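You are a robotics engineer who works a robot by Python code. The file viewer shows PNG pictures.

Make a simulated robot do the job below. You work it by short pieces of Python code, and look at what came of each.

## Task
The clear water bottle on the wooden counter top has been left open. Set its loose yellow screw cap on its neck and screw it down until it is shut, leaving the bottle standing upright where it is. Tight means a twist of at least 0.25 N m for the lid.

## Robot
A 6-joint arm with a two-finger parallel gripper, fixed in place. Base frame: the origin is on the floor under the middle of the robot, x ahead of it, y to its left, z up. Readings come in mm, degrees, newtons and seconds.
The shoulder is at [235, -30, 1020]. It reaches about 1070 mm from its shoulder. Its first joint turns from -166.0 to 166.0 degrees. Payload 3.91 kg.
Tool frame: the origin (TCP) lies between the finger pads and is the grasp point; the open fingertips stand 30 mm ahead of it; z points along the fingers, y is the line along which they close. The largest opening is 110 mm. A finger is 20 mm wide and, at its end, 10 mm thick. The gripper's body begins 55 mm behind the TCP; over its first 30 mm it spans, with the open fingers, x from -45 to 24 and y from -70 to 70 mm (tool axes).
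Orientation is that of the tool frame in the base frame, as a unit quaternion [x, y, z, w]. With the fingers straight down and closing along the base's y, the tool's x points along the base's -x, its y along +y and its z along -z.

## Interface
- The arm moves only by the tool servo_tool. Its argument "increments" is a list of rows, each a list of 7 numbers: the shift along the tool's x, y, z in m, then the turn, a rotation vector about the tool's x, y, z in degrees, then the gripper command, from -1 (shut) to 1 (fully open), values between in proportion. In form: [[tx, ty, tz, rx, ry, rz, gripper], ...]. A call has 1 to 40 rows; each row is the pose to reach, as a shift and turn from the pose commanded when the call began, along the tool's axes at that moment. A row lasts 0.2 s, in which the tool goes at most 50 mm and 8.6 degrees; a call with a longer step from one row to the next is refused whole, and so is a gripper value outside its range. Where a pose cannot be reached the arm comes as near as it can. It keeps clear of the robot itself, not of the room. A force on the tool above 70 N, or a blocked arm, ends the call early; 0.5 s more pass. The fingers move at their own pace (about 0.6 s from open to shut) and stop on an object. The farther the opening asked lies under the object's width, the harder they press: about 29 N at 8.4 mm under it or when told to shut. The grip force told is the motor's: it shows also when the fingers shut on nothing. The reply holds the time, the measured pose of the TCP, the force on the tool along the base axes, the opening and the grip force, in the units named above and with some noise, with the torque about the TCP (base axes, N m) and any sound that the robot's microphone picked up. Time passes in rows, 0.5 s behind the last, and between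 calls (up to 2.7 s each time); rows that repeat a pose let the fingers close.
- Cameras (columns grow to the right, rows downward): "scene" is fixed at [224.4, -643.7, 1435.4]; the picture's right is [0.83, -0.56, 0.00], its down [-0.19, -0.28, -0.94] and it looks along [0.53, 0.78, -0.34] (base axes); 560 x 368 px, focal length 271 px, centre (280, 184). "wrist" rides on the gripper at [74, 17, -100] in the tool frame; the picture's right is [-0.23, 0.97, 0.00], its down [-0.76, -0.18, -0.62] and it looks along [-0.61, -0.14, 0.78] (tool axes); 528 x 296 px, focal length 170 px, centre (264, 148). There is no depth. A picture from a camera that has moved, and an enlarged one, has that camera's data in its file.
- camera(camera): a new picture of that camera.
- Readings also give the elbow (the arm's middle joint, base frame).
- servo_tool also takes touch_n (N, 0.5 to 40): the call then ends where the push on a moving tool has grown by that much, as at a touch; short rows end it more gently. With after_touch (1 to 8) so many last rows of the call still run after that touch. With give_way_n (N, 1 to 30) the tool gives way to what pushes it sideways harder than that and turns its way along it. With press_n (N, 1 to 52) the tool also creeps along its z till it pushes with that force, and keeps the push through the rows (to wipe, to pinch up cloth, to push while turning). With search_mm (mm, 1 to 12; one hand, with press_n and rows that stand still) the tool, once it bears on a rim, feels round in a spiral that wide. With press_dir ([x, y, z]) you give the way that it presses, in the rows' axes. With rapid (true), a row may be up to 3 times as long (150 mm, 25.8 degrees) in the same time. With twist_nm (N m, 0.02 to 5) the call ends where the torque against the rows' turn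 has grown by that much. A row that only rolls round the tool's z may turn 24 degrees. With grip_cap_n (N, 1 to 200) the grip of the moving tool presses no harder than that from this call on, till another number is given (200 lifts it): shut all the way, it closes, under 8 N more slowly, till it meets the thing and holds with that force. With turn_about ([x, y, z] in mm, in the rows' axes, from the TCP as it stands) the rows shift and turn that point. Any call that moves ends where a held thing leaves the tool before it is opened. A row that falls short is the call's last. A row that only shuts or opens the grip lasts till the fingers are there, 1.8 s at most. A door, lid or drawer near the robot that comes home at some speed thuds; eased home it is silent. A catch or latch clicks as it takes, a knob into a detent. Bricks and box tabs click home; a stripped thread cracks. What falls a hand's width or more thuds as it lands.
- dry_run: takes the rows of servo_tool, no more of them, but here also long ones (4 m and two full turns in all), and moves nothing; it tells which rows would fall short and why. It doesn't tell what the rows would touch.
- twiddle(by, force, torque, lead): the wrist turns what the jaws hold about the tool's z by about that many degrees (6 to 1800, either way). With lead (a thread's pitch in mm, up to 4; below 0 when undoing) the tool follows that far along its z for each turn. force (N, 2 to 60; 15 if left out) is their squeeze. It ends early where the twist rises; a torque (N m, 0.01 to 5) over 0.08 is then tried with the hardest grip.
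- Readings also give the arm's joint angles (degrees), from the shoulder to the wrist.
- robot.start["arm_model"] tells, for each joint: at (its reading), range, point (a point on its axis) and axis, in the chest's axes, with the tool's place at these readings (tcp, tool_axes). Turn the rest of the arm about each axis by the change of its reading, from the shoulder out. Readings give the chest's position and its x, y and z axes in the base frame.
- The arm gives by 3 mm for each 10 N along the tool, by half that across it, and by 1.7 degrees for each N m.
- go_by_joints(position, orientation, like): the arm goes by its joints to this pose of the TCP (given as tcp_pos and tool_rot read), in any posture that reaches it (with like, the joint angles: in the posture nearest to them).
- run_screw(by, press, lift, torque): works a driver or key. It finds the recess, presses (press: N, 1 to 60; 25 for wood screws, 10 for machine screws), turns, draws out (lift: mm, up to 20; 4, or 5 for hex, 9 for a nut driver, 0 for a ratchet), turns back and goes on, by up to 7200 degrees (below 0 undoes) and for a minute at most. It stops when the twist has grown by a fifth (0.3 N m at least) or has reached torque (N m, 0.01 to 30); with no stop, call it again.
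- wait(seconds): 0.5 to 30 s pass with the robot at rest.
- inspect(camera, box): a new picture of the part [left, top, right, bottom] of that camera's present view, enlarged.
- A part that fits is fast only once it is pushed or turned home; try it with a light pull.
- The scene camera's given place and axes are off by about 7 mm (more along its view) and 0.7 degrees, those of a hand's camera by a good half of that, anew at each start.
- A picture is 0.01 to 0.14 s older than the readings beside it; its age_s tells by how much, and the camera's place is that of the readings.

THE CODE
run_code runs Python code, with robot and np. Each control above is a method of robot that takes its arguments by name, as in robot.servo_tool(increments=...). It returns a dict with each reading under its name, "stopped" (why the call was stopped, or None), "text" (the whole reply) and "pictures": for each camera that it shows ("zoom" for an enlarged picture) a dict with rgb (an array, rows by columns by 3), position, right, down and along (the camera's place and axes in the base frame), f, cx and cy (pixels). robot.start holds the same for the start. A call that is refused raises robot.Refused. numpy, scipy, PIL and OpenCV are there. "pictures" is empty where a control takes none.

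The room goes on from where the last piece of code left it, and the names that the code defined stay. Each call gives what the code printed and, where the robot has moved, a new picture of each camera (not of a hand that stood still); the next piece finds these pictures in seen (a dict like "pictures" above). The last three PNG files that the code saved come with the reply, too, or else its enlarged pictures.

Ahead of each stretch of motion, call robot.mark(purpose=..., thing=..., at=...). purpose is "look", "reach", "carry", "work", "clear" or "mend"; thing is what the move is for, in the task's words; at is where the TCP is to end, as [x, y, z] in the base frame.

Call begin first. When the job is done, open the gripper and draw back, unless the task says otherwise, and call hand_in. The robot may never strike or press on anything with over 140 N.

Request:
begin()

```text
The code runs in /workdir/runs/start0.
t: 0.0
tcp_pos: [557.3, 279.4, 1221.7]
tool_rot: [-0.001, 1.0, -0.001, 0.0]
wrist_force: [-0.3, 0.3, 0.0]
moment: [0.02, 0.02, -0.03]
width: 109.9
gripper_force: 0.0
joint angles: [-43.9, -3.6, 0.0, 102.4, -0.1, 81.2, 43.9]
elbow: [245.0, -20.5, 1450.1]
chest position: [235.4, 0.2, 1019.6]
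chest axes: [[1.0, 0.0, -0.0001], [0.0, 1.0, 0.0], [0.0001, 0.0, 1.0]]
at 0 s; pictures: scene, wrist
```

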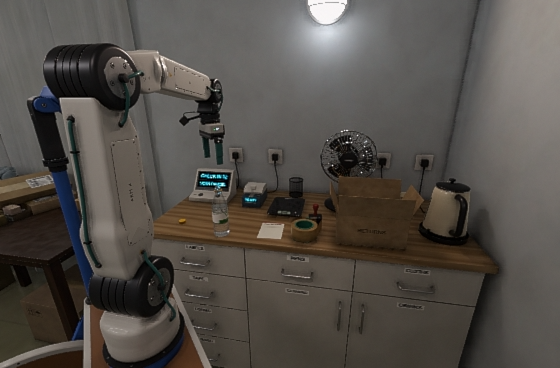

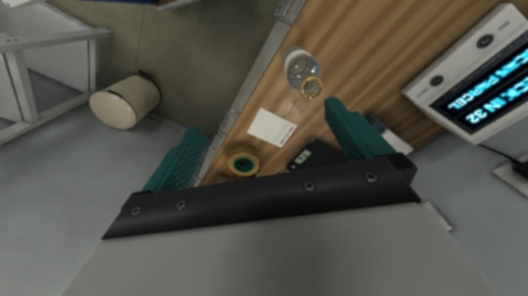

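```python
import json
print(robot.start.keys())
print(robot.start['arm_model'])
for k,p in robot.start['pictures'].items():
    print(k,{a:b for a,b in p.items() if a!='rgb'})
from PIL import Image
def sv(p,name,s=1):
    im=Image.fromarray(np.asarray(p['rgb']).astype('uint8'))
    if s!=1: im=im.resize((im.width*s,im.height*s),Image.LANCZOS)
    im.save(name)
z1=robot.inspect(camera='scene',box=[160,175,253,245]); print(z1['text']); 
p=z1['pictures']['zoom'];print({a:b for a,b in p.items() if a!='rgb'},p['rgb'].shape);sv(p,'a.png',2)
z2=robot.inspect(camera='wrist',box=[260,40,350,110]); 
p=z2['pictures']['zoom'];print({a:b for a,b in p.items() if a!='rgb'},p['rgb'].shape);sv(p,'b.png',2)
z3=robot.inspect(camera='scene',box=[130,90,330,260]); sv(z3['pictures']['zoom'],'c.png',2)
```

```text
dict_keys(['stopped', 'text', 't', 'tcp_pos', 'tool_rot', 'wrist_force', 'moment', 'width', 'gripper_force', 'joint angles', 'elbow', 'chest position', 'chest axes', 'pictures', 'arm_model'])
{'at': [-43.91, -3.56, 0.0, 102.43, -0.1, 81.15, 43.87], 'range': [[-164.0, 164.0], [-84.0, 118.0], [0.0, 0.0], [2.0, 147.0], [-164.0, 164.0], [-115.0, 115.0], [-172.0, 172.0]], 'point': [[-0.1, -30.0, -149.9], [-0.1, -30.0, 0.1], [-5.9, -35.6, 128.8], [10.4, -19.9, 431.8], [112.9, 78.8, 451.5], [321.1, 279.2, 406.5], [321.2, 279.1, 336.5]], 'axis': [[0.0001, 0.0, -1.0], [-0.6936, 0.7204, 0.0], [0.0, 0.0, 0.0], [-0.6936, 0.7204, 0.0], [0.7118, 0.6853, -0.1541], [-0.6937, 0.7202, -0.0018], [0.001, -0.0014, -1.0]], 'slides': [False, False, False, False, False, False, False], 'tcp': [321.3, 278.9, 201.5], 'tool_axes': [[-1.0, -0.0009, -0.001], [-0.0009, 1.0, -0.0014], [0.001, -0.0014, -1.0]]}
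scene {'position': array([ 224.4, -643.7, 1435.4]), 'right': array([ 0.8265, -0.5629,  0.    ]), 'down': array([-0.1893, -0.278 , -0.9418]), 'along': array([ 0.5302,  0.7784, -0.3363]), 'f': 271.3, 'cx': 280.0, 'cy': 184.0, 'age_s': 0.113}
wrist {'position': array([ 482.6,  296.2, 1321.9]), 'right': array([ 2.252e-01,  9.744e-01, -4.000e-04]), 'down': array([ 0.7605, -0.1755,  0.6251]), 'along': array([ 0.609 , -0.1411, -0.7805]), 'f': 170.0, 'cx': 264.0, 'cy': 148.0, 'age_s': 0.135}
5.26 times; it has an f, cx and cy of its own
{'position': array([ 224.4, -643.7, 1435.4]), 'right': array([ 0.8265, -0.5629,  0.    ]), 'down': array([-0.1893, -0.278 , -0.9418]), 'along': array([ 0.5302,  0.7784, -0.3363]), 'f': 1426.3, 'cx': 666.4, 'cy': 47.3, 'age_s': 0.113} (368, 560, 3)
{'position': array([ 482.6,  296.2, 1321.9]), 'right': array([ 2.252e-01,  9.744e-01, -4.000e-04]), 'down': array([ 0.7605, -0.1755,  0.6251]), 'along': array([ 0.609 , -0.1411, -0.7805]), 'f': 718.9, 'cx': 90.6, 'cy': 456.7, 'age_s': 0.135} (296, 528, 3)
at 0 s; pictures: a.png, b.png, c.png
```

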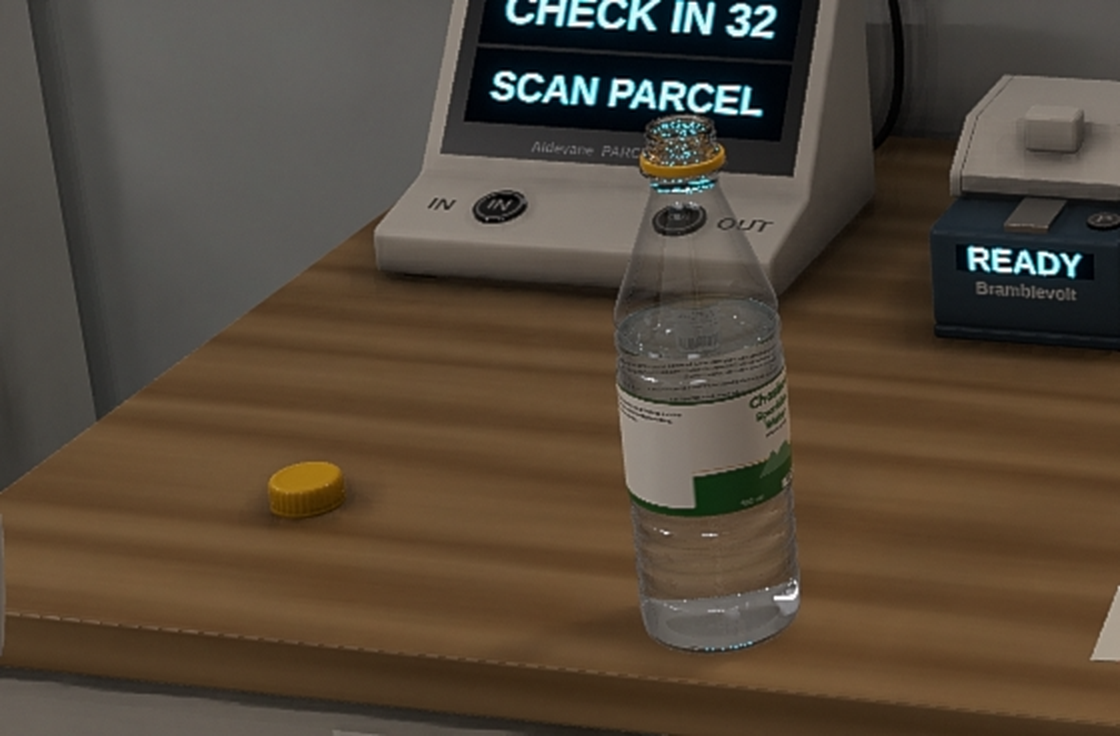

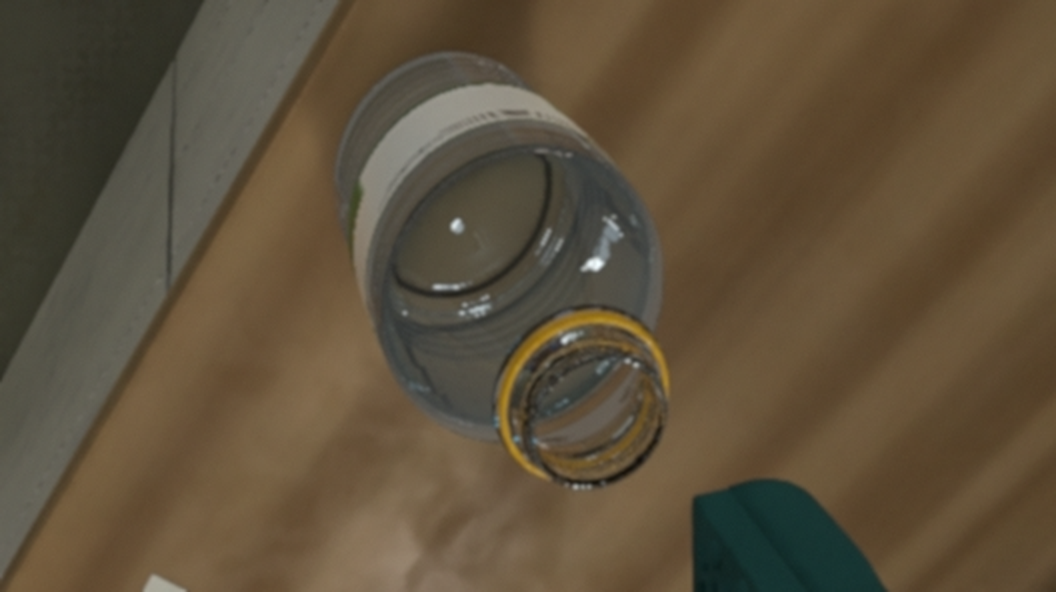

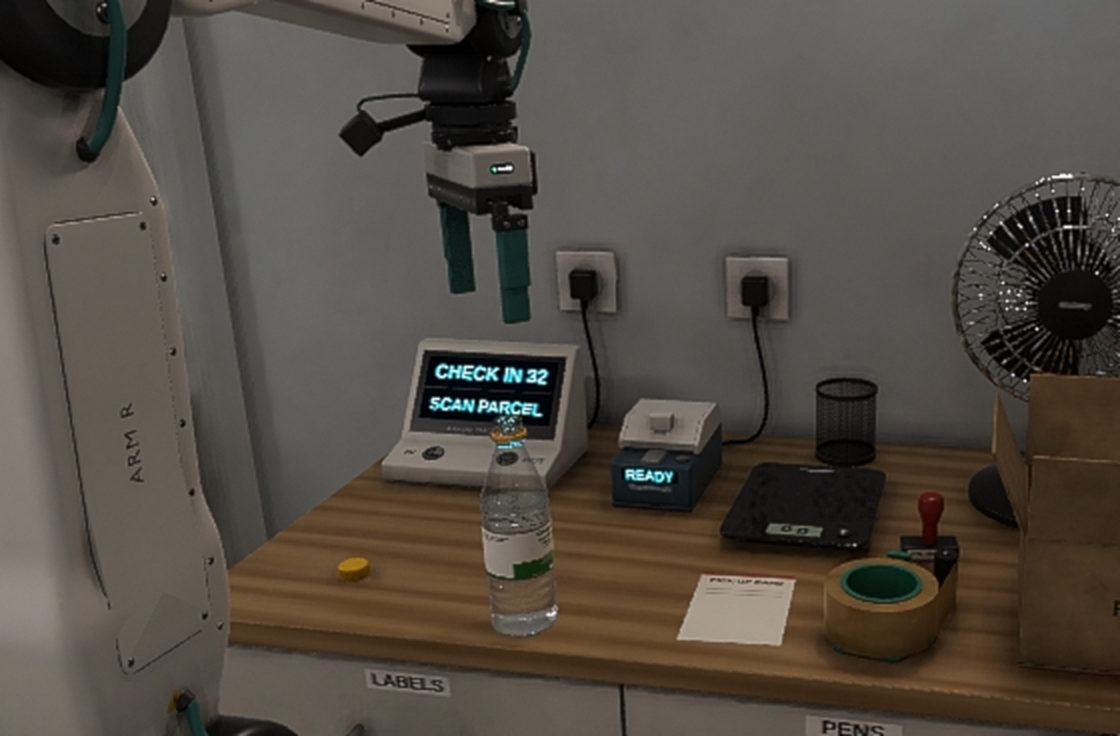

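```python
from scipy.spatial.transform import Rotation as Rot
def ray(p,u,v):
    d=np.array(p['along'])+np.array(p['right'])*(u-p['cx'])/p['f']+np.array(p['down'])*(v-p['cy'])/p['f']
    return np.array(p['position'],float),d/np.linalg.norm(d)
def tri(*rs):
    A=np.zeros((3,3));b=np.zeros(3)
    for o,d in rs:
        M=np.eye(3)-np.outer(d,d);A+=M;b+=M@o
    x=np.linalg.solve(A,b)
    return x,[np.linalg.norm(np.cross(x-o,d)) for o,d in rs]
def atz(r,z):
    o,d=r;return o+d*(z-o[2])/d[2]
def proj(p,x):
    d=np.array(x)-p['position'];a=d@p['along']
    return np.array([p['cx']+p['f']*(d@p['right'])/a,p['cy']+p['f']*(d@p['down'])/a])
S=z1['pictures']['zoom'];W=z2['pictures']['zoom']
print('ring',tri(ray(S,682/2,160/2),ray(W,583/2,395/2)))
print('mouth',tri(ray(S,680/2,125/2),ray(W,594/2,420/2)))
print('base',tri(ray(S,720/2,615/2),ray(W,445/2,160/2)))
for z in (880,900,920): print(z,atz(ray(S,306/2,497/2),z),atz(ray(S,720/2,620/2),z))
z4=robot.inspect(camera='wrist',box=[230,90,320,160]);sv(z4['pictures']['zoom'],'a.png',2)
z5=robot.inspect(camera='scene',box=[240,205,320,255]);sv(z5['pictures']['zoom'],'b.png',2)
sv(robot.start['pictures']['wrist'],'c.png',3)
```

```text
ring (array([ 595.48175024,  350.50390668, 1039.92851901]), [np.float64(1.3348290963129064), np.float64(1.3348290963129303)])
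mouth (array([ 595.13977799,  349.3776512 , 1054.63168739]), [np.float64(1.612053789901735), np.float64(1.6120537899017888)])
base (array([594.94753167, 352.10349404, 839.04331683]), [np.float64(2.6343652690996553), np.float64(2.6343652690995434)])
880 [468.26460742 471.23463938 880.        ] [570.63380262 280.34822711 880.        ]
900 [459.48302271 431.08575067 900.        ] [558.16589471 247.07317392 900.        ]
920 [450.701438   390.93686196 920.        ] [545.6979868  213.79812073 920.        ]
at 0 s; pictures: a.png, b.png, c.png
```

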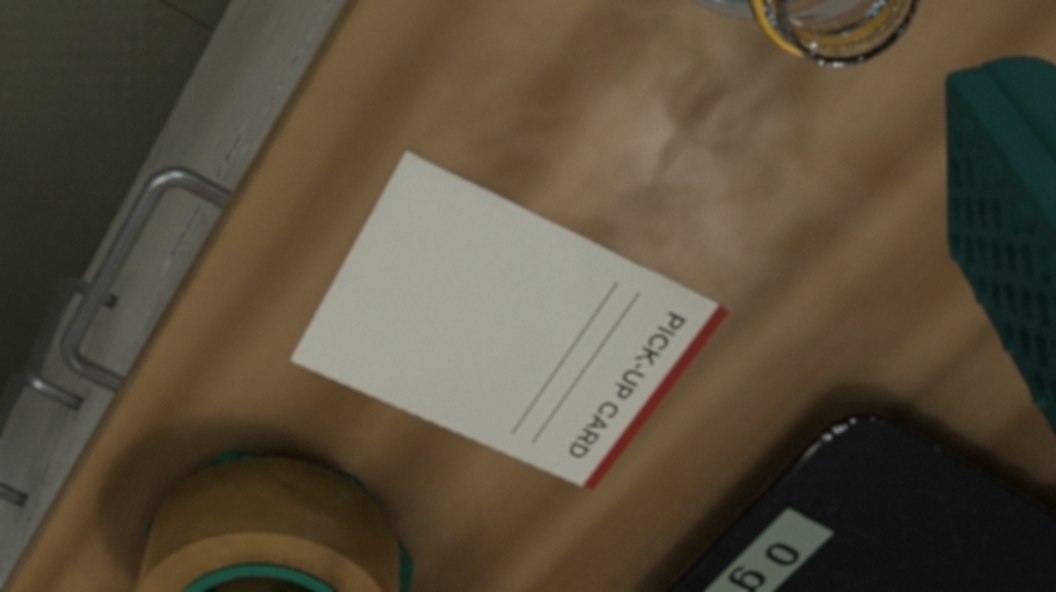

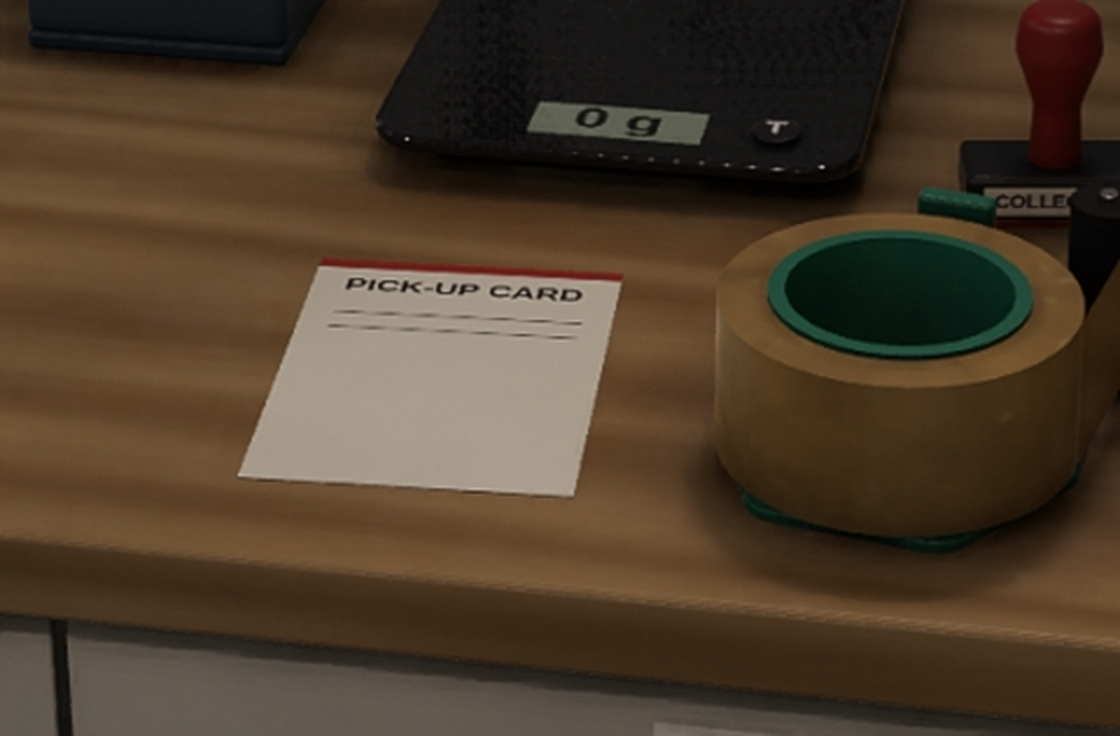

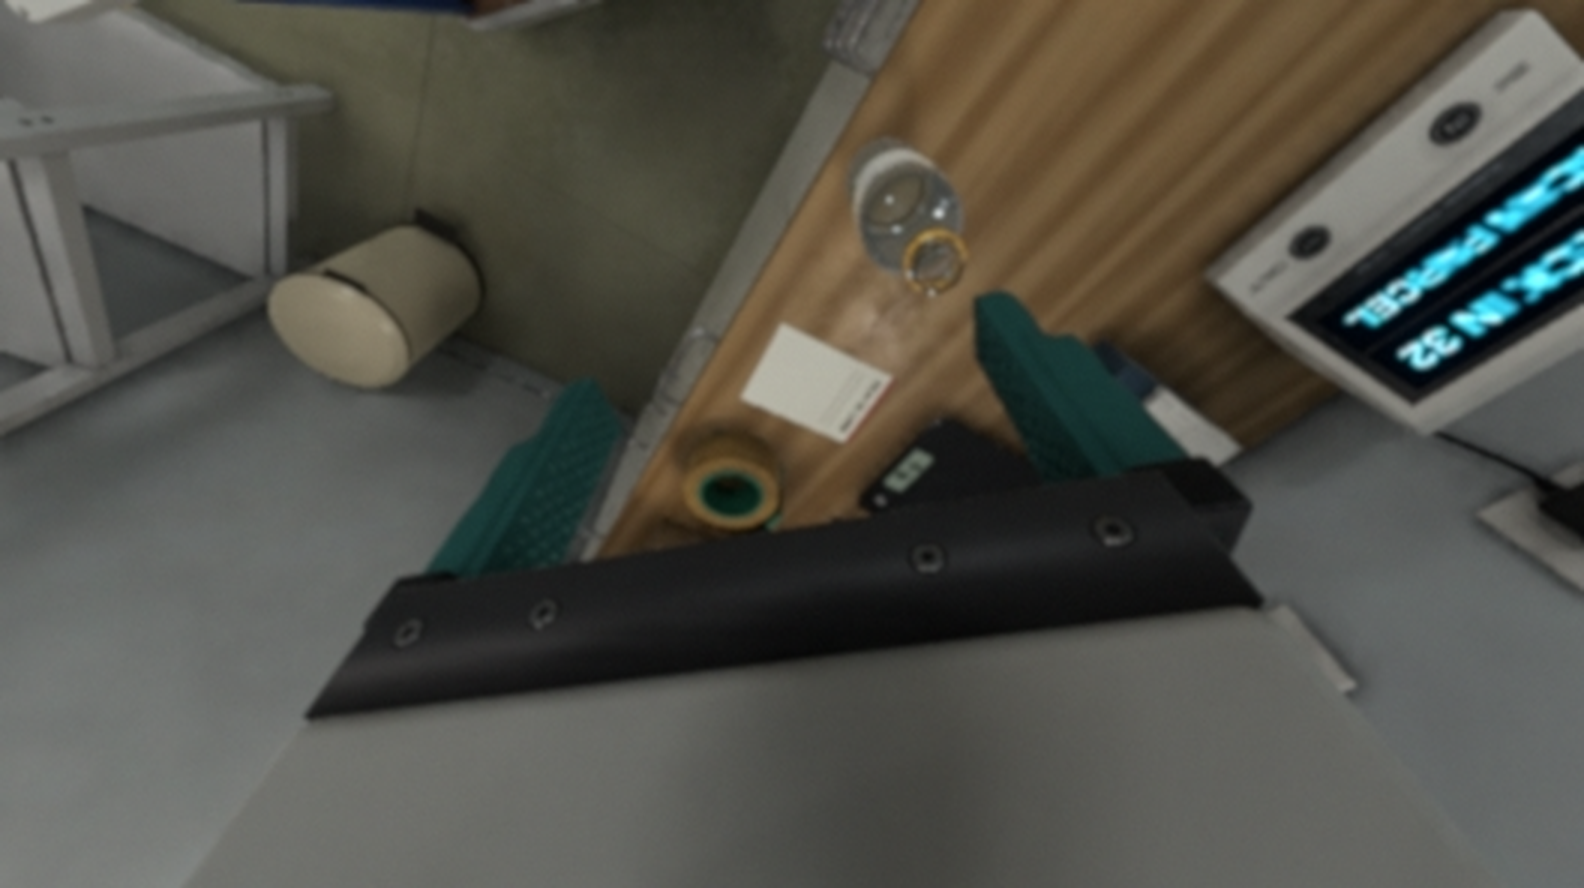

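```python
W4=z4['pictures']['zoom'];S5=z5['pictures']['zoom']
for s,w in [((238,476),(407,151)),((574,496),(290,359)),((623,275),(590,490)),((322,259),(729,311))]:
    print(tri(ray(S5,s[0]/2,s[1]/2),ray(W4,w[0]/2,w[1]/2)))
for z in (830,840,850): 
    c=atz(ray(S,305/2,477/2),z+11); print(z,c, np.linalg.norm(c-S['position']), (c-S['position'])@S['along']*38/S['f'])
print((np.array([595,350,1040])-S['position'])@S['along']/S['f']*np.array([43,35,80]))
```

```text
(array([704.555524  , 234.30708089, 839.80801773]), [np.float64(1.1200086793888147), np.float64(1.120008679389011)])
(array([780.94778146, 167.46715037, 840.23879666]), [np.float64(1.0847591648219095), np.float64(1.0847591648221386)])
(array([874.22928003, 273.88749957, 839.62873727]), [np.float64(0.5295037731558746), np.float64(0.5295037731559252)])
(array([798.32850378, 341.179006  , 838.83117933]), [np.float64(0.5551931623003331), np.float64(0.5551931623006181)])
830 [490.44761611 569.31698287 841.        ] 1376.772637277226 34.23989921463272
840 [485.97171409 548.90956391 851.        ] 1353.610244321687 33.66385784157362
850 [481.49581207 528.50214495 861.        ] 1330.4478513661486 33.08781646851453
[33.25200341 27.06558417 61.86419239]
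at 0 s; pictures: none, as the robot has not moved
```

```python
R0=Rot.from_quat([0,1,0,0])
def Rth(th): return R0*Rot.from_rotvec([0,0,th],degrees=True)
def g_of(w): return float(np.clip(w/55-1,-1,1))
def rows_from(p0,Rc,poses):
    out=[]
    for p,R,g in poses:
        d=Rc.inv().apply(np.array(p,float)-p0)/1000
        rv=(Rc.inv()*R).as_rotvec(degrees=True)
        out.append([*map(float,d),*map(float,rv),float(g)])
    return out
def ease(n):
    # trapezoid speed profile
    v=np.minimum(1,np.minimum(np.arange(1,n+1),np.arange(n,0,-1))/3.0)
    return np.cumsum(v)/v.sum()
def bez(P,s):
    P=[np.array(x,float) for x in P]
    while len(P)>1: P=[a+(b-a)*s for a,b in zip(P[:-1],P[1:])]
    return P[0]
def show(r):
    print(r['text'])
cmd_p=np.array(robot.start['tcp_pos'],float);cmd_R=Rot.from_quat(robot.start['tool_rot'])
tgt=np.array([486,549,935.])
n=15
poses=[(bez([cmd_p,[520,440,1200],[486,549,1100],tgt],s),Rth(-100*s),g_of(110-50*s)) for s in ease(n)]
rows=rows_from(cmd_p,cmd_R,poses)
print(np.round(np.linalg.norm(np.diff(np.array([[0]*7]+rows)[:,:3],axis=0),axis=1)*1000,1))
print(robot.dry_run(increments=rows)['text'])
robot.mark(purpose='reach',thing='yellow screw cap',at=[486,549,872])
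r=robot.servo_tool(increments=rows);show(r)
cmd_p=tgt.copy();cmd_R=Rth(-100)
```

```text
[12.7 25.  36.3 35.  33.9 33.  32.3 31.8 31.7 31.9 32.5 33.6 35.1 24.4
 12.6]
every row is in reach
t: 3.8
tcp_pos: [485.1, 549.7, 935.3]
tool_rot: [0.765, -0.644, 0.003, 0.0]
wrist_force: [-0.4, 0.2, -0.4]
moment: [-0.02, 0.01, -0.01]
width: 64.1
gripper_force: 0.1
joint angles: [-66.7, 31.8, 0.0, 94.9, -0.1, 53.4, -33.0]
elbow: [335.7, 209.6, 1364.9]
joints allow a turn about the tool's z of: [200.0, -140.0]
chest position: [235.4, 0.2, 1019.6]
chest axes: [[1.0, 0.0, -0.0001], [0.0, 1.0, -0.0001], [0.0001, 0.0001, 1.0]]
at 4 s; pictures: scene, wrist
```

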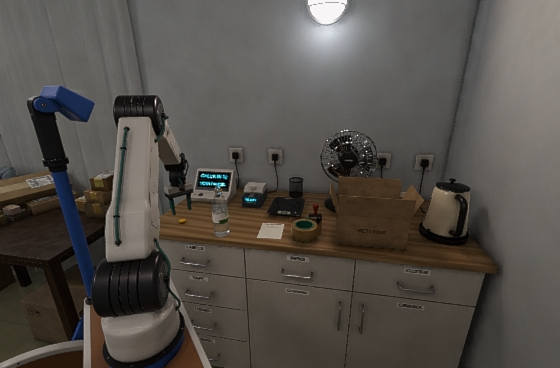

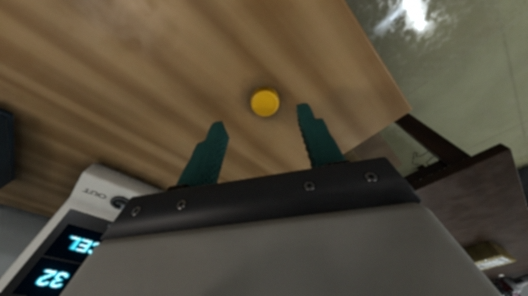

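```python
zw=robot.inspect(camera='wrist',box=[205,80,325,147]);print(zw.keys(),zw['text'])
Wc=zw['pictures']['zoom'];sv(Wc,'a.png',2);print({a:b for a,b in Wc.items() if a!='rgb'})
zw2=robot.inspect(camera='wrist',box=[221,78,309,127]);Wc2=zw2['pictures']['zoom'];sv(Wc2,'b.png',2);print({a:b for a,b in Wc2.items() if a!='rgb'})
zs=robot.inspect(camera='scene',box=[140,172,233,233]);Sc=zs['pictures']['zoom'];sv(Sc,'c.png',2);print({a:b for a,b in Sc.items() if a!='rgb'})
print({a:b for a,b in seen['wrist'].items() if a!='rgb'})
r_hover=r
```

```text
dict_keys(['stopped', 'text', '4.40 times; it has an f, cx and cy of its own', 'pictures']) 4.40 times; it has an f, cx and cy of its own
{'position': array([ 479.4,  473.7, 1035.9]), 'right': array([-9.983e-01,  5.820e-02, -9.000e-04]), 'down': array([0.0449, 0.7813, 0.6225]), 'along': array([ 0.0369,  0.6214, -0.7827]), 'f': 748.0, 'cx': 259.6, 'cy': 299.8, 'age_s': 0.123}
{'position': array([ 479.4,  473.7, 1035.9]), 'right': array([-9.983e-01,  5.820e-02, -9.000e-04]), 'down': array([0.0449, 0.7813, 0.6225]), 'along': array([ 0.0369,  0.6214, -0.7827]), 'f': 1020.0, 'cx': 258.0, 'cy': 421.0, 'age_s': 0.123}
{'position': array([ 224.4, -643.7, 1435.4]), 'right': array([ 0.8265, -0.5629,  0.    ]), 'down': array([-0.1893, -0.278 , -0.9418]), 'along': array([ 0.5302,  0.7784, -0.3363]), 'f': 1633.7, 'cx': 843.0, 'cy': 72.6, 'age_s': 0.135}
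{'position': array([ 479.4,  473.7, 1035.9]), 'right': array([-9.983e-01,  5.820e-02, -9.000e-04]), 'down': array([0.0449, 0.7813, 0.6225]), 'along': array([ 0.0369,  0.6214, -0.7827]), 'f': 170.0, 'cx': 264.0, 'cy': 148.0, 'age_s': 0.123}
at 4 s; pictures: a.png, b.png, c.png
```

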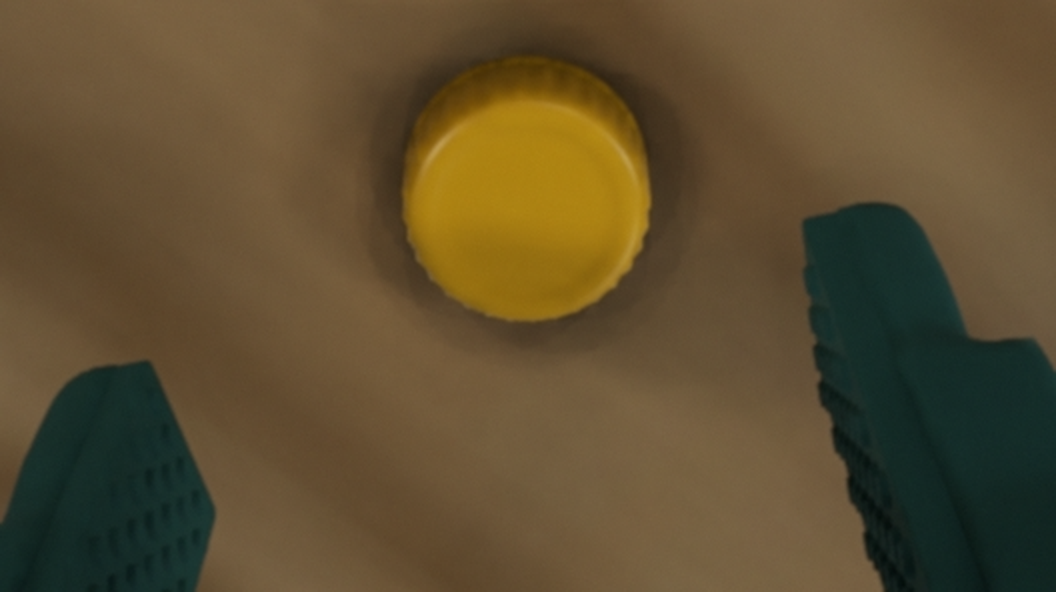

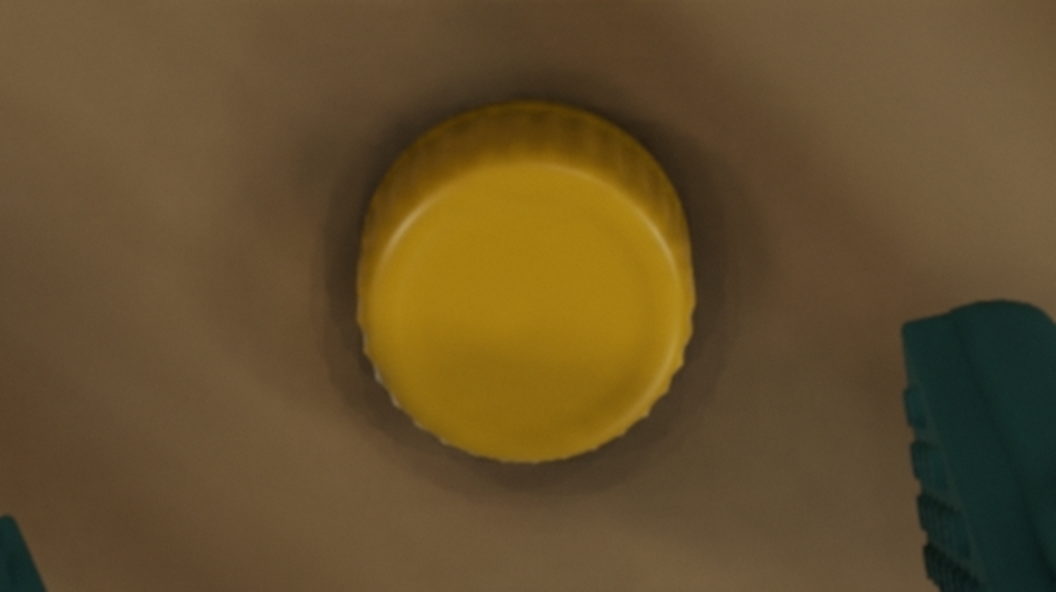

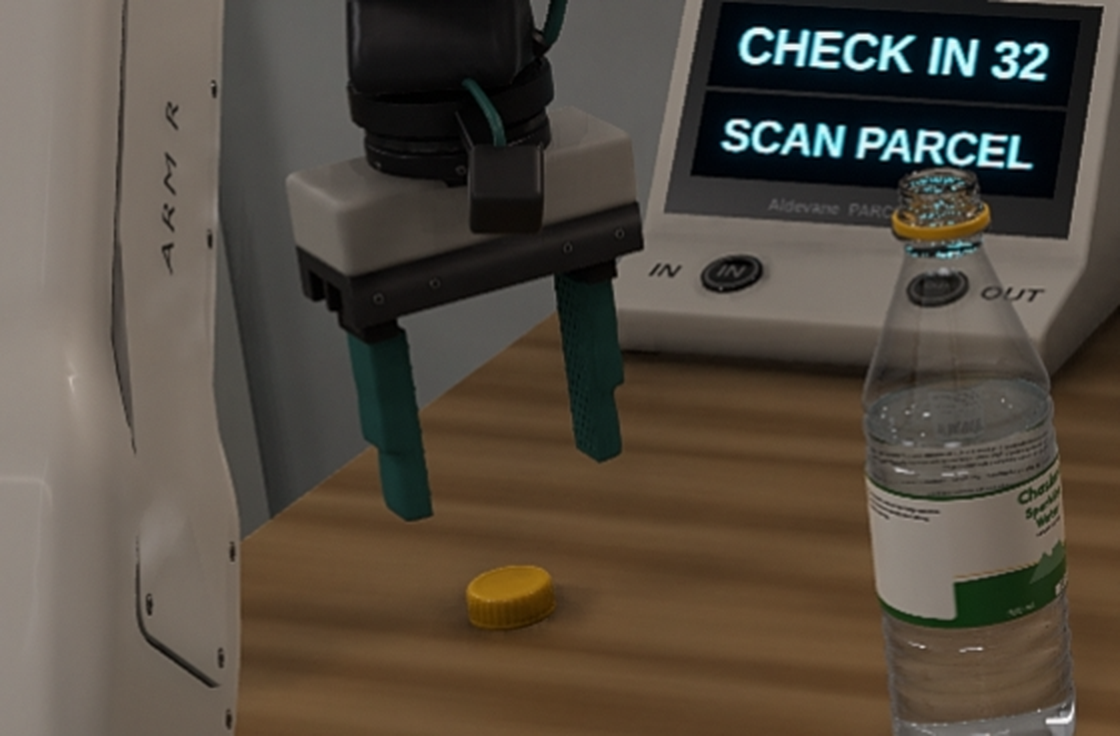

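```python
import cv2
from scipy.optimize import least_squares
def totool(p,r):
    R=Rot.from_quat(r['tool_rot']);t=np.array(r['tcp_pos'],float)
    q=dict(p);q['position']=R.inv().apply(np.array(p['position'])-t)
    for k in('right','down','along'):q[k]=R.inv().apply(np.array(p[k]))
    return q
T=totool(Wc,r_hover);print({a:b for a,b in T.items() if a!='rgb'})
for uv in [(149,361),(215,513),(804,220)]: print(atz(ray(T,uv[0]/2,uv[1]/2),30))
T0=totool(robot.start['pictures']['wrist'],robot.start);print({a:b for a,b in T0.items() if a!='rgb'})
for uv in [(590,378),(622,428),(976,297),(976,355)]: print(atz(ray(T0,uv[0]/3,uv[1]/3),30))
def ymask(p,thr=0.78):
    a=cv2.GaussianBlur(np.asarray(p['rgb']).astype(np.float32),(0,0),0.8)
    s=(a[...,0]-a[...,2])/(a[...,0]+3)
    return s
def contour(p,thr=0.7,seed=None):
    m=(ymask(p)>thr).astype(np.uint8)
    n,l,st,ce=cv2.connectedComponentsWithStats(m)
    i=1+np.argmax(st[1:,4]) if seed is None else l[seed[1],seed[0]]
    c=max(cv2.findContours((l==i).astype(np.uint8),cv2.RETR_EXTERNAL,cv2.CHAIN_APPROX_NONE)[0],key=len)[:,0,:].astype(float)+0.5
    return c
def cyl_hull(p,c,rad,z0,z1):
    a=np.linspace(0,2*np.pi,90,endpoint=False)
    pts=np.array([proj(p,[c[0]+rad*np.cos(t),c[1]+rad*np.sin(t),z]) for z in(z0,z1) for t in a],np.float32)
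    return cv2.convexHull(pts)
def sd(h,pts): return np.array([cv2.pointPolygonTest(h,(float(u),float(v)),True) for u,v in pts])
cw=contour(Wc2)[::4]
for zb in (838,840,842):
    f=least_squares(lambda x:sd(cyl_hull(Wc2,x[:2],x[2],zb,zb+x[3]),cw)+0.5,[486,540,16,11],diff_step=None,x_scale=1,jac=lambda x:np.array([(sd(cyl_hull(Wc2,(x+e)[:2],(x+e)[2],zb,zb+(x+e)[3]),cw)-sd(cyl_hull(Wc2,x[:2],x[2],zb,zb+x[3]),cw))/0.05 for e in np.eye(4)*0.05]).T)
    print(zb,f.x,np.std(f.fun))
cs=contour(Sc,seed=(255,298))
print(cs.min(0),cs.max(0))
print(tri(ray(Sc,509/2,584/2),ray(Wc2,527/2,308/2)))
Rm=Rot.from_quat(r_hover['tool_rot'])
for x in (-10,10):
  for y in (-42,-32,32,42): print(x,y,2*proj(Sc,np.array(r_hover['tcp_pos'])+Rm.apply([x,y,30])))
```

```text
{'position': array([  74.3765693 ,   18.18599918, -100.33068012]), 'right': array([-0.22754677,  0.97375466, -0.00390724]), 'down': array([-0.75934147, -0.17986169, -0.62530173]), 'along': array([-0.60959802, -0.13928559,  0.78045413]), 'f': 748.0, 'cx': 259.6, 'cy': 299.8, 'age_s': 0.123}
[ 10.45298339 -33.81369717  30.        ]
[ -8.43020093 -33.93047375  30.        ]
[10.45414521 30.92647715 30.        ]
{'position': array([  74.66645107,   16.7489329 , -100.23354893]), 'right': array([-0.22714835,  0.9739465 , -0.00154835]), 'down': array([-0.76014623, -0.17827049, -0.62474623]), 'along': array([-0.60871814, -0.14075644,  0.78078186]), 'f': 170.0, 'cx': 264.0, 'cy': 148.0, 'age_s': 0.135}
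[ 11.17254244 -59.29152095  30.        ]
[ -8.12684343 -58.02091404  30.        ]
[10.71325754 52.28247251 30.        ]
[-7.05713343 52.15236355 30.        ]
838 [483.33987119 556.05232785  16.18474956  10.95886097] 1.0353425300764338
840 [  545.79127101  1833.27114382   185.09140329 -3357.90966944] 24.707791584747675
842 [483.26024179 554.38786089  15.85764965  10.7371896 ] 1.0353430771334935
[233.5 283.5] [277.5 315.5]
(array([485.41122514, 556.14326483, 847.56820296]), [np.float64(2.1615327927230745), np.float64(2.1615327927231345)])
-10 -42 [580.66668111 415.30882068]
-10 -32 [556.55221395 422.79302822]
-10 32 [396.15487827 472.57422146]
-10 42 [370.10268207 480.65982593]
10 -42 [604.72621026 430.45184938]
10 -32 [580.47697411 438.09525594]
10 32 [419.11529582 488.9567719 ]
10 42 [392.89531422 497.22136128]
at 4 s; pictures: none, as the robot has not moved
```

```python
zz=robot.inspect(camera='wrist',box=[50,150,170,217]);Wt=zz['pictures']['zoom'];sv(Wt,'a.png',2)
def crop(p,box,s,name):
    im=Image.fromarray(np.asarray(p['rgb']).astype('uint8')).crop(box);im=im.resize((im.width*s,im.height*s),Image.BICUBIC);im.save(name)
crop(z3['pictures']['zoom'],(200,90,290,170),10,'b.png')
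crop(Sc,(160,150,330,275),6,'c.png')
```

```text
at 4 s; pictures: a.png, b.png, c.png
```

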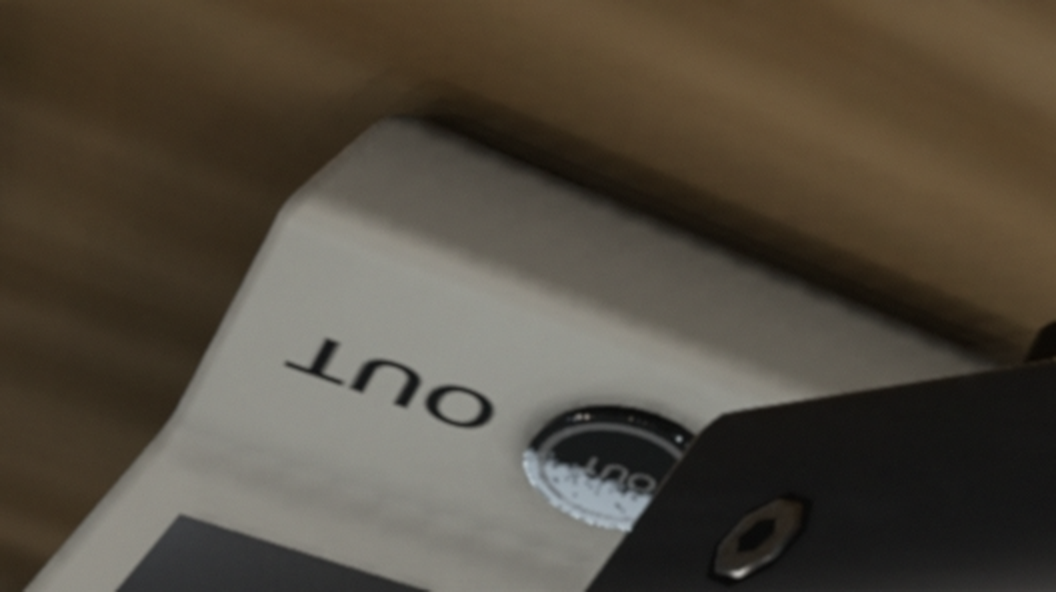

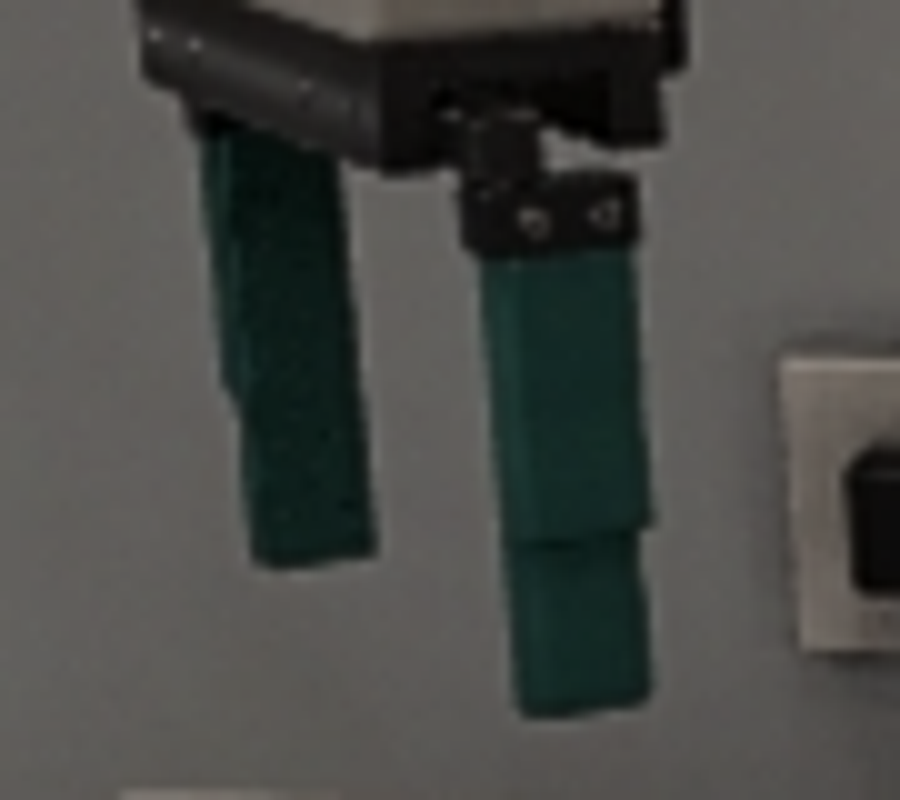

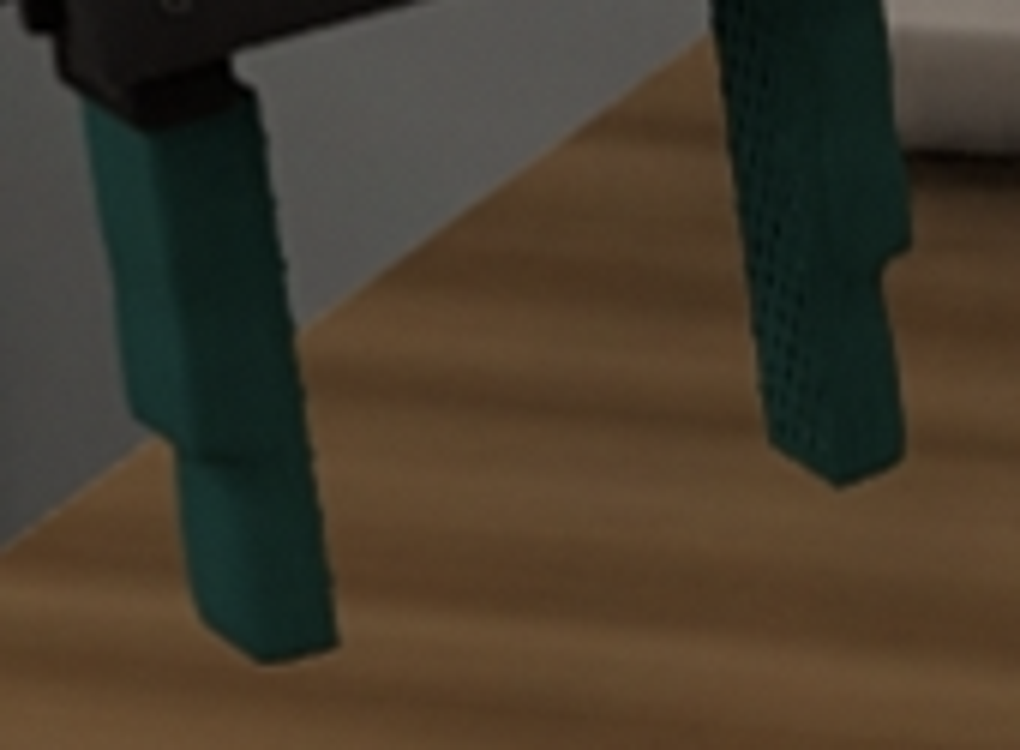

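```python
crop(robot.start['pictures']['wrist'],(390,0,528,150),6,'d.png')
crop(Sc,(310,80,560,200),4,'e.png')
crop(seen['wrist'],(160,70,360,200),6,'f.png')
```

```text
at 4 s; pictures: d.png, e.png, f.png
```

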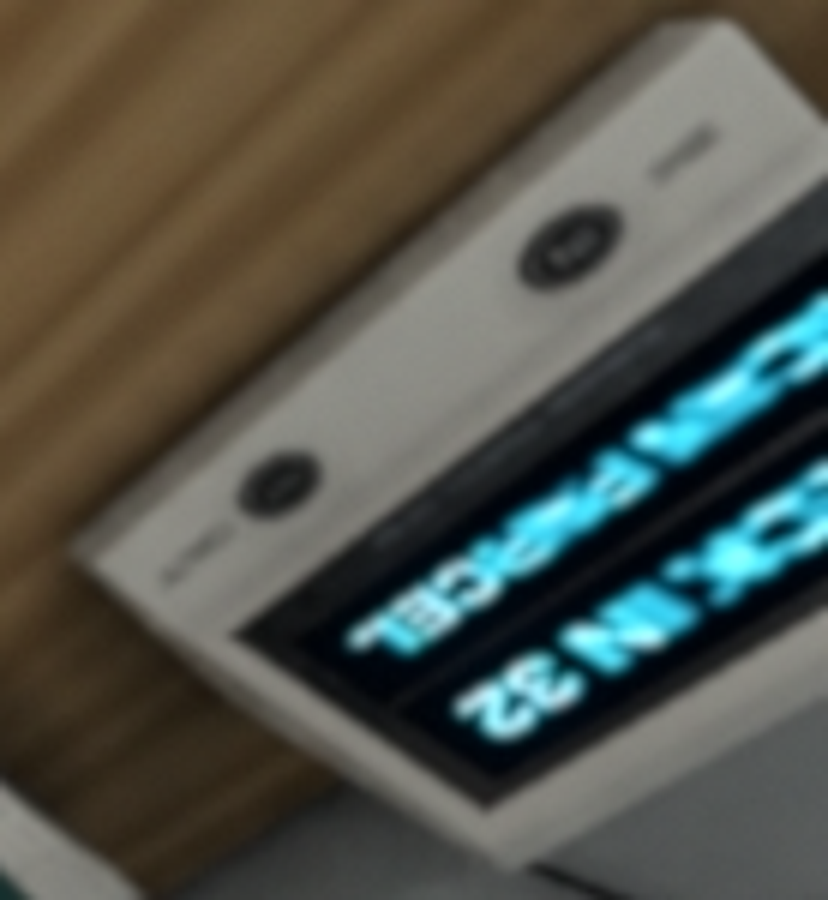

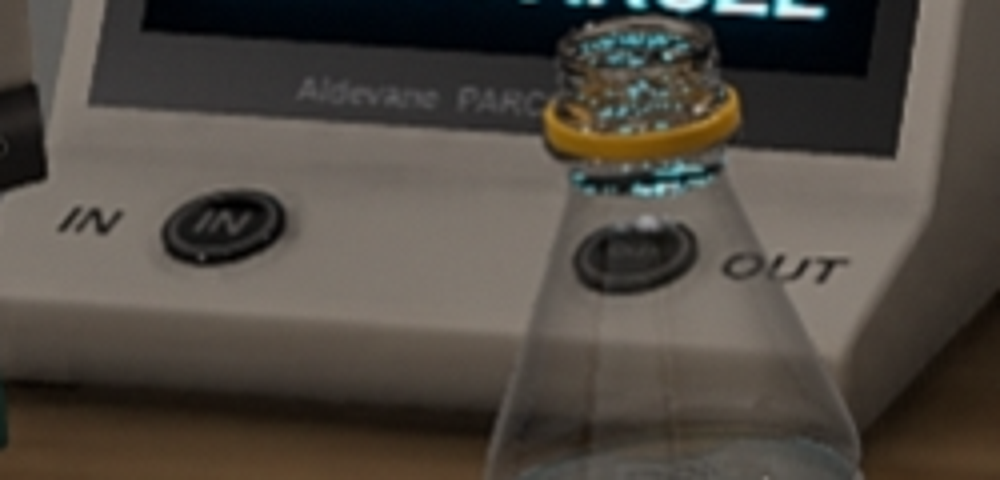

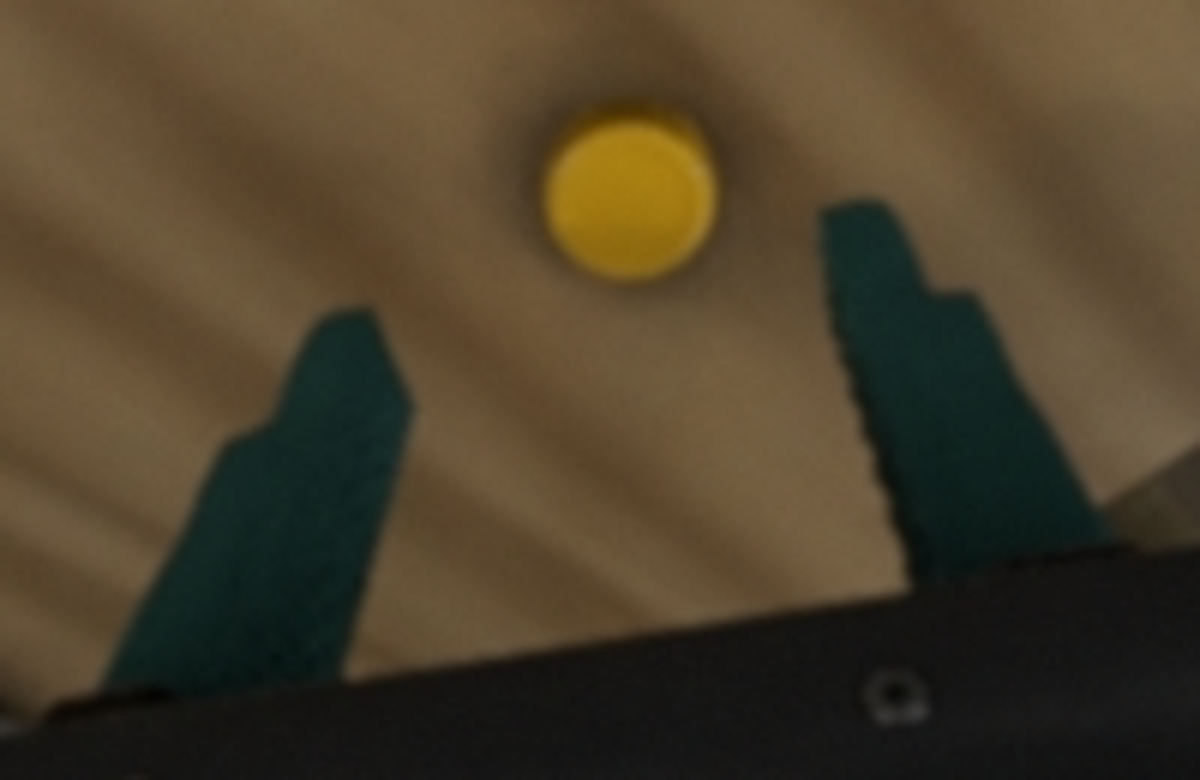

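```python
def Rcam(p):
    M=np.array([p['right'],p['down'],p['along']]).T
    return Rot.from_matrix(M)
# nominal mount from the two readings
mp=np.array([74.4,17.2,-100.2]); mR=Rot.from_quat(np.array([Rcam(T).as_quat(),Rcam(T0).as_quat()])).mean()
def hand_of(p):
    R=Rcam(p)*mR.inv(); return np.array(p['position'])-R.apply(mp),R
print(hand_of(W),hand_of(Wc)[0],hand_of(Wc)[1].as_quat())
W0=robot.start['pictures']['wrist'];S3=z3['pictures']['zoom']
def corr(p,x):
    R=Rcam(p);q=dict(p);q['position']=np.array(p['position'])+R.apply(x[:3])
    M=(R*Rot.from_rotvec(x[3:6],degrees=True)).as_matrix();q['right'],q['down'],q['along']=M.T
    return q
# obs: (landmark, cam kind, picture, u, v, sigma px)
obs=[('ring','s',S,341,80,1.5),('ring','w',W,291.5,197.5,2),
('c1','s',S5,119,238,1),('c1','w',W4,203.5,75.5,1),('c2','s',S5,287,248,1),('c2','w',W4,145,179.5,1),
('c3','s',S5,311.5,137.5,1),('c3','w',W4,295,245,1),('c4','s',S5,161,129.5,1),('c4','w',W4,364.5,155.5,1),
('cap','s',Sc,254.7,291.5,1),('cap','w',Wc2,263.5,155,2),
('bez','s',Sc,310+895/4,80+157/4,1),('bez','w',Wt,90.5,257.5,1.5),('bez','w',W0,390+228/6,635/6,0.6),
('U','s',Sc,310+783/4,80+268/4,1),('U','w',Wt,385/2,384/2,2),('U','w',W0,390+197/6,556/6,0.6),
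('in','s',Sc,310+224/4,80+222/4,1),('in','w',W0,390+573/6,251/6,0.5)]
# finger corner obs: (kind,picture,handpic,sx,sy,width,u,v,sigma)
fobs=[('w',Wc,Wc,1,-1,64.1,74.5,180.5,1.5),('w',Wc,Wc,-1,-1,64.1,107.5,256.5,2),('w',Wc,Wc,1,1,64.1,402,110,1.5),
('w',W0,W0,1,-1,109.9,590/3,378/3,0.8),('w',W0,W0,1,1,109.9,976/3,297/3,0.6),('w',W0,W0,-1,1,109.9,976/3,355/3,0.8),
('s',Sc,Wc,1,1,64.1,160+340/6,150+645/6,1),('s',Sc,Wc,1,-1,64.1,160+838/6,150+489/6,1),('s',Sc,Wc,-1,-1,64.1,160+770/6,150+443/6,1),
('s',S3,W0,1,1,109.9,200+268/10,90+569/10,0.8),('s',S3,W0,-1,1,109.9,200+378/10,90+556/10,0.6)]
def solve(obs,fobs,extra=None):
    names=sorted(set(o[0] for o in obs))
    x0=np.zeros(14+3*len(names));x0[12]=9.5
    for i,nm in enumerate(names): x0[14+3*i:17+3*i]=tri(*[ray(o[2],o[3],o[4]) for o in obs if o[0]==nm])[0]
    def res(x):
        cs,cw=x[:6],x[6:12];out=[*(cs[:3]/[5,5,8]),*(cs[3:]/0.5),*(cw[:3]/3),*(cw[3:]/0.35),(x[12]-9.7)/0.5,x[13]/0.5]
        L={nm:x[14+3*i:17+3*i] for i,nm in enumerate(names)}
        for nm,k,p,u,v,s in obs: out+=list((proj(corr(p,cs if k=='s' else cw),L[nm])-[u,v])/s)
        for k,p,hp,sx,sy,w,u,v,s in fobs:
            t,R=hand_of(hp);X=t+R.apply([sx*x[12],sy*(w/2+x[13]),30])
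            out+=list((proj(corr(p,cs if k=='s' else cw),X)-[u,v])/s)
        zc=[L[c][2] for c in('c1','c2','c3','c4')];out+=[(z-np.mean(zc))/0.3 for z in zc]
        out.append((L['cap'][2]-np.mean(zc)-10.5)/1.0)
        if extra: out+=extra(L)
        return np.array(out)
    f=least_squares(res,x0)
    cov=np.linalg.inv(f.jac.T@f.jac);sdv=np.sqrt(np.diag(cov))
    print('scene',f.x[:6].round(2),'wrist',f.x[6:12].round(2),f.x[12:14].round(2),'chi2',(f.fun**2).sum().round(1),len(f.fun)-len(x0))
    for i,nm in enumerate(names):print(nm,f.x[14+3*i:17+3*i].round(1),sdv[14+3*i:17+3*i].round(1))
    print(f.fun.round(1))
    return f.x[:6],f.x[6:12],{nm:f.x[14+3*i:17+3*i] for i,nm in enumerate(names)}
CS,CW,L=solve(obs,fobs)
```

```text
(array([ 556.97914952,  278.85494307, 1221.70952582]), Rotation.from_matrix(array([[-9.99997429e-01, -2.19169841e-03, -5.82399060e-04],
                            [-2.18989758e-03,  9.99992875e-01, -3.07492884e-03],
                            [ 5.89134227e-04, -3.07364554e-03, -9.99995103e-01]]))) [484.02231521 549.59434043 935.45138979] [-7.64950580e-01  6.44084356e-01 -2.42990752e-03 -2.21508661e-04]
scene [-1.   -2.66 10.89  0.18 -0.42  0.25] wrist [ 2.88  1.08 -0.29  0.2  -0.01 -0.17] [9.47 0.53] chi2 14.2 40
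U [735.3 665.2 884.7] [1.7 1.9 1.5]
bez [770.  680.3 898.2] [1.8 1.8 1.4]
c1 [697.9 238.5 850.8] [1.3 1.  1.2]
c2 [773.3 173.  850.8] [1.6 1.2 1.3]
c3 [863.6 277.4 850.8] [1.9 1.3 1.3]
c4 [788.6 342.9 850.9] [1.6 1.1 1.2]
cap [480.4 551.2 861.9] [0.4 0.7 1.1]
in [639.2 757.  887.7] [1.6 3.8 2.5]
ring [ 590.7  351.6 1049.2] [0.9 0.9 1.5]
[-0.2 -0.5  1.4  0.4 -0.8  0.5  1.   0.4 -0.1  0.6 -0.  -0.5 -0.5  1.1
  0.1 -0.   0.  -0.   0.1 -0.2 -0.1 -0.1 -0.3 -0.2 -0.3  0.4 -0.  -0.
 -0.   0.   0.4 -0.1  0.1 -0.5  0.   0.6 -0.1  0.1 -0.1  0.7 -0.1  0.1
  0.4  0.1 -0.  -0.1  0.1  0.  -0.2  0.1  0.4 -0.1  0.  -0.4 -0.3 -0.4
 -0.1 -0.2  0.3  0.2  1.3 -0.2 -0.4 -0.2 -0.1  1.2 -0.  -0.1 -0.4 -0.6
 -0.4 -0.3  0.5  0.5  0.1  0.3 -0.  -0.1  0.   0.1  0.6]
at 4 s; pictures: none, as the robot has not moved
```

```python
def fit(fun,x0,h=0.05):
    x0=np.array(x0,float)
    jac=lambda x:np.array([(fun(x+e)-fun(x-e))/(2*h) for e in np.eye(len(x))*h]).T
    x=x0
    for i in range(25):
        dx=np.linalg.lstsq(jac(x),-fun(x),rcond=None)[0]; x=x+dx*min(1,3/max(1e-9,abs(dx).max()))
    return x,np.std(fun(x))
Wq=corr(Wc2,CW)
xc,e=fit(lambda x:sd(cyl_hull(Wq,x[:2],x[2],850.8,850.8+x[3]),cw)+0.5,[480.4,551.2,15,10.5]);print(xc,e)
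hp=hand_of(Wc)[0]
off=np.array([0.7,-0.3,0])  # reading frame versus camera-derived frame
tgt=np.array([xc[0],xc[1],882.8])+off+[0.5,0,0]
print(tgt)
poses=[]
for s in ease(6):
    p=cmd_p+(tgt-cmd_p)*np.array([min(1,1.6*s),min(1,1.6*s),s]);poses.append((p,cmd_R,g_of(60-16*s)))
robot.mark(purpose='reach',thing='yellow screw cap',at=list(map(float,tgt)))
r=robot.servo_tool(increments=rows_from(cmd_p,cmd_R,poses));show(r);cmd_p=tgt.copy();r_low=r
zw=robot.inspect(camera='wrist',box=[205,95,325,162]);Wl=zw['pictures']['zoom'];sv(Wl,'a.png',2)
zs=robot.inspect(camera='scene',box=[140,180,233,241]);Sl=zs['pictures']['zoom'];sv(Sl,'b.png',2)
print(hand_of(Wl)[0])
Tq=corr(Wl,CW);t,R=hand_of(Wl)
cl=contour(Wl)[::4]
xl,e=fit(lambda x:sd(cyl_hull(Tq,x[:2],x[2],850.8,850.8+x[3]),cl)+0.5,xc);print(xl,e,R.inv().apply(np.array([xl[0],xl[1],850.8])-t))
```

```text
[480.42229245 551.18361842  15.19075527  10.26395874] 1.03112118903407
[481.62229245 550.88361842 882.8       ]
t: 6.0
tcp_pos: [482.5, 550.4, 882.3]
tool_rot: [0.765, -0.644, 0.001, 0.001]
wrist_force: [-0.3, 0.1, -0.6]
moment: [0.0, 0.0, 0.0]
width: 44.0
gripper_force: 0.0
joint angles: [-67.0, 35.7, 0.0, 96.3, -0.2, 48.2, -32.7]
elbow: [344.1, 231.7, 1344.9]
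joints allow a turn about the tool's z of: [200.0, -140.0]
chest position: [235.4, 0.2, 1019.6]
chest axes: [[1.0, 0.0, -0.0001], [0.0, 1.0, -0.0001], [0.0001, 0.0001, 1.0]]
[479.55200474 552.05685263 883.46471641]
[478.83023453 550.9223648   14.73844133  11.20688556] 2.6321292406978527 [ 0.78519149  0.97538876 32.66839151]
at 6 s; pictures: scene, wrist, a.png, b.png
```

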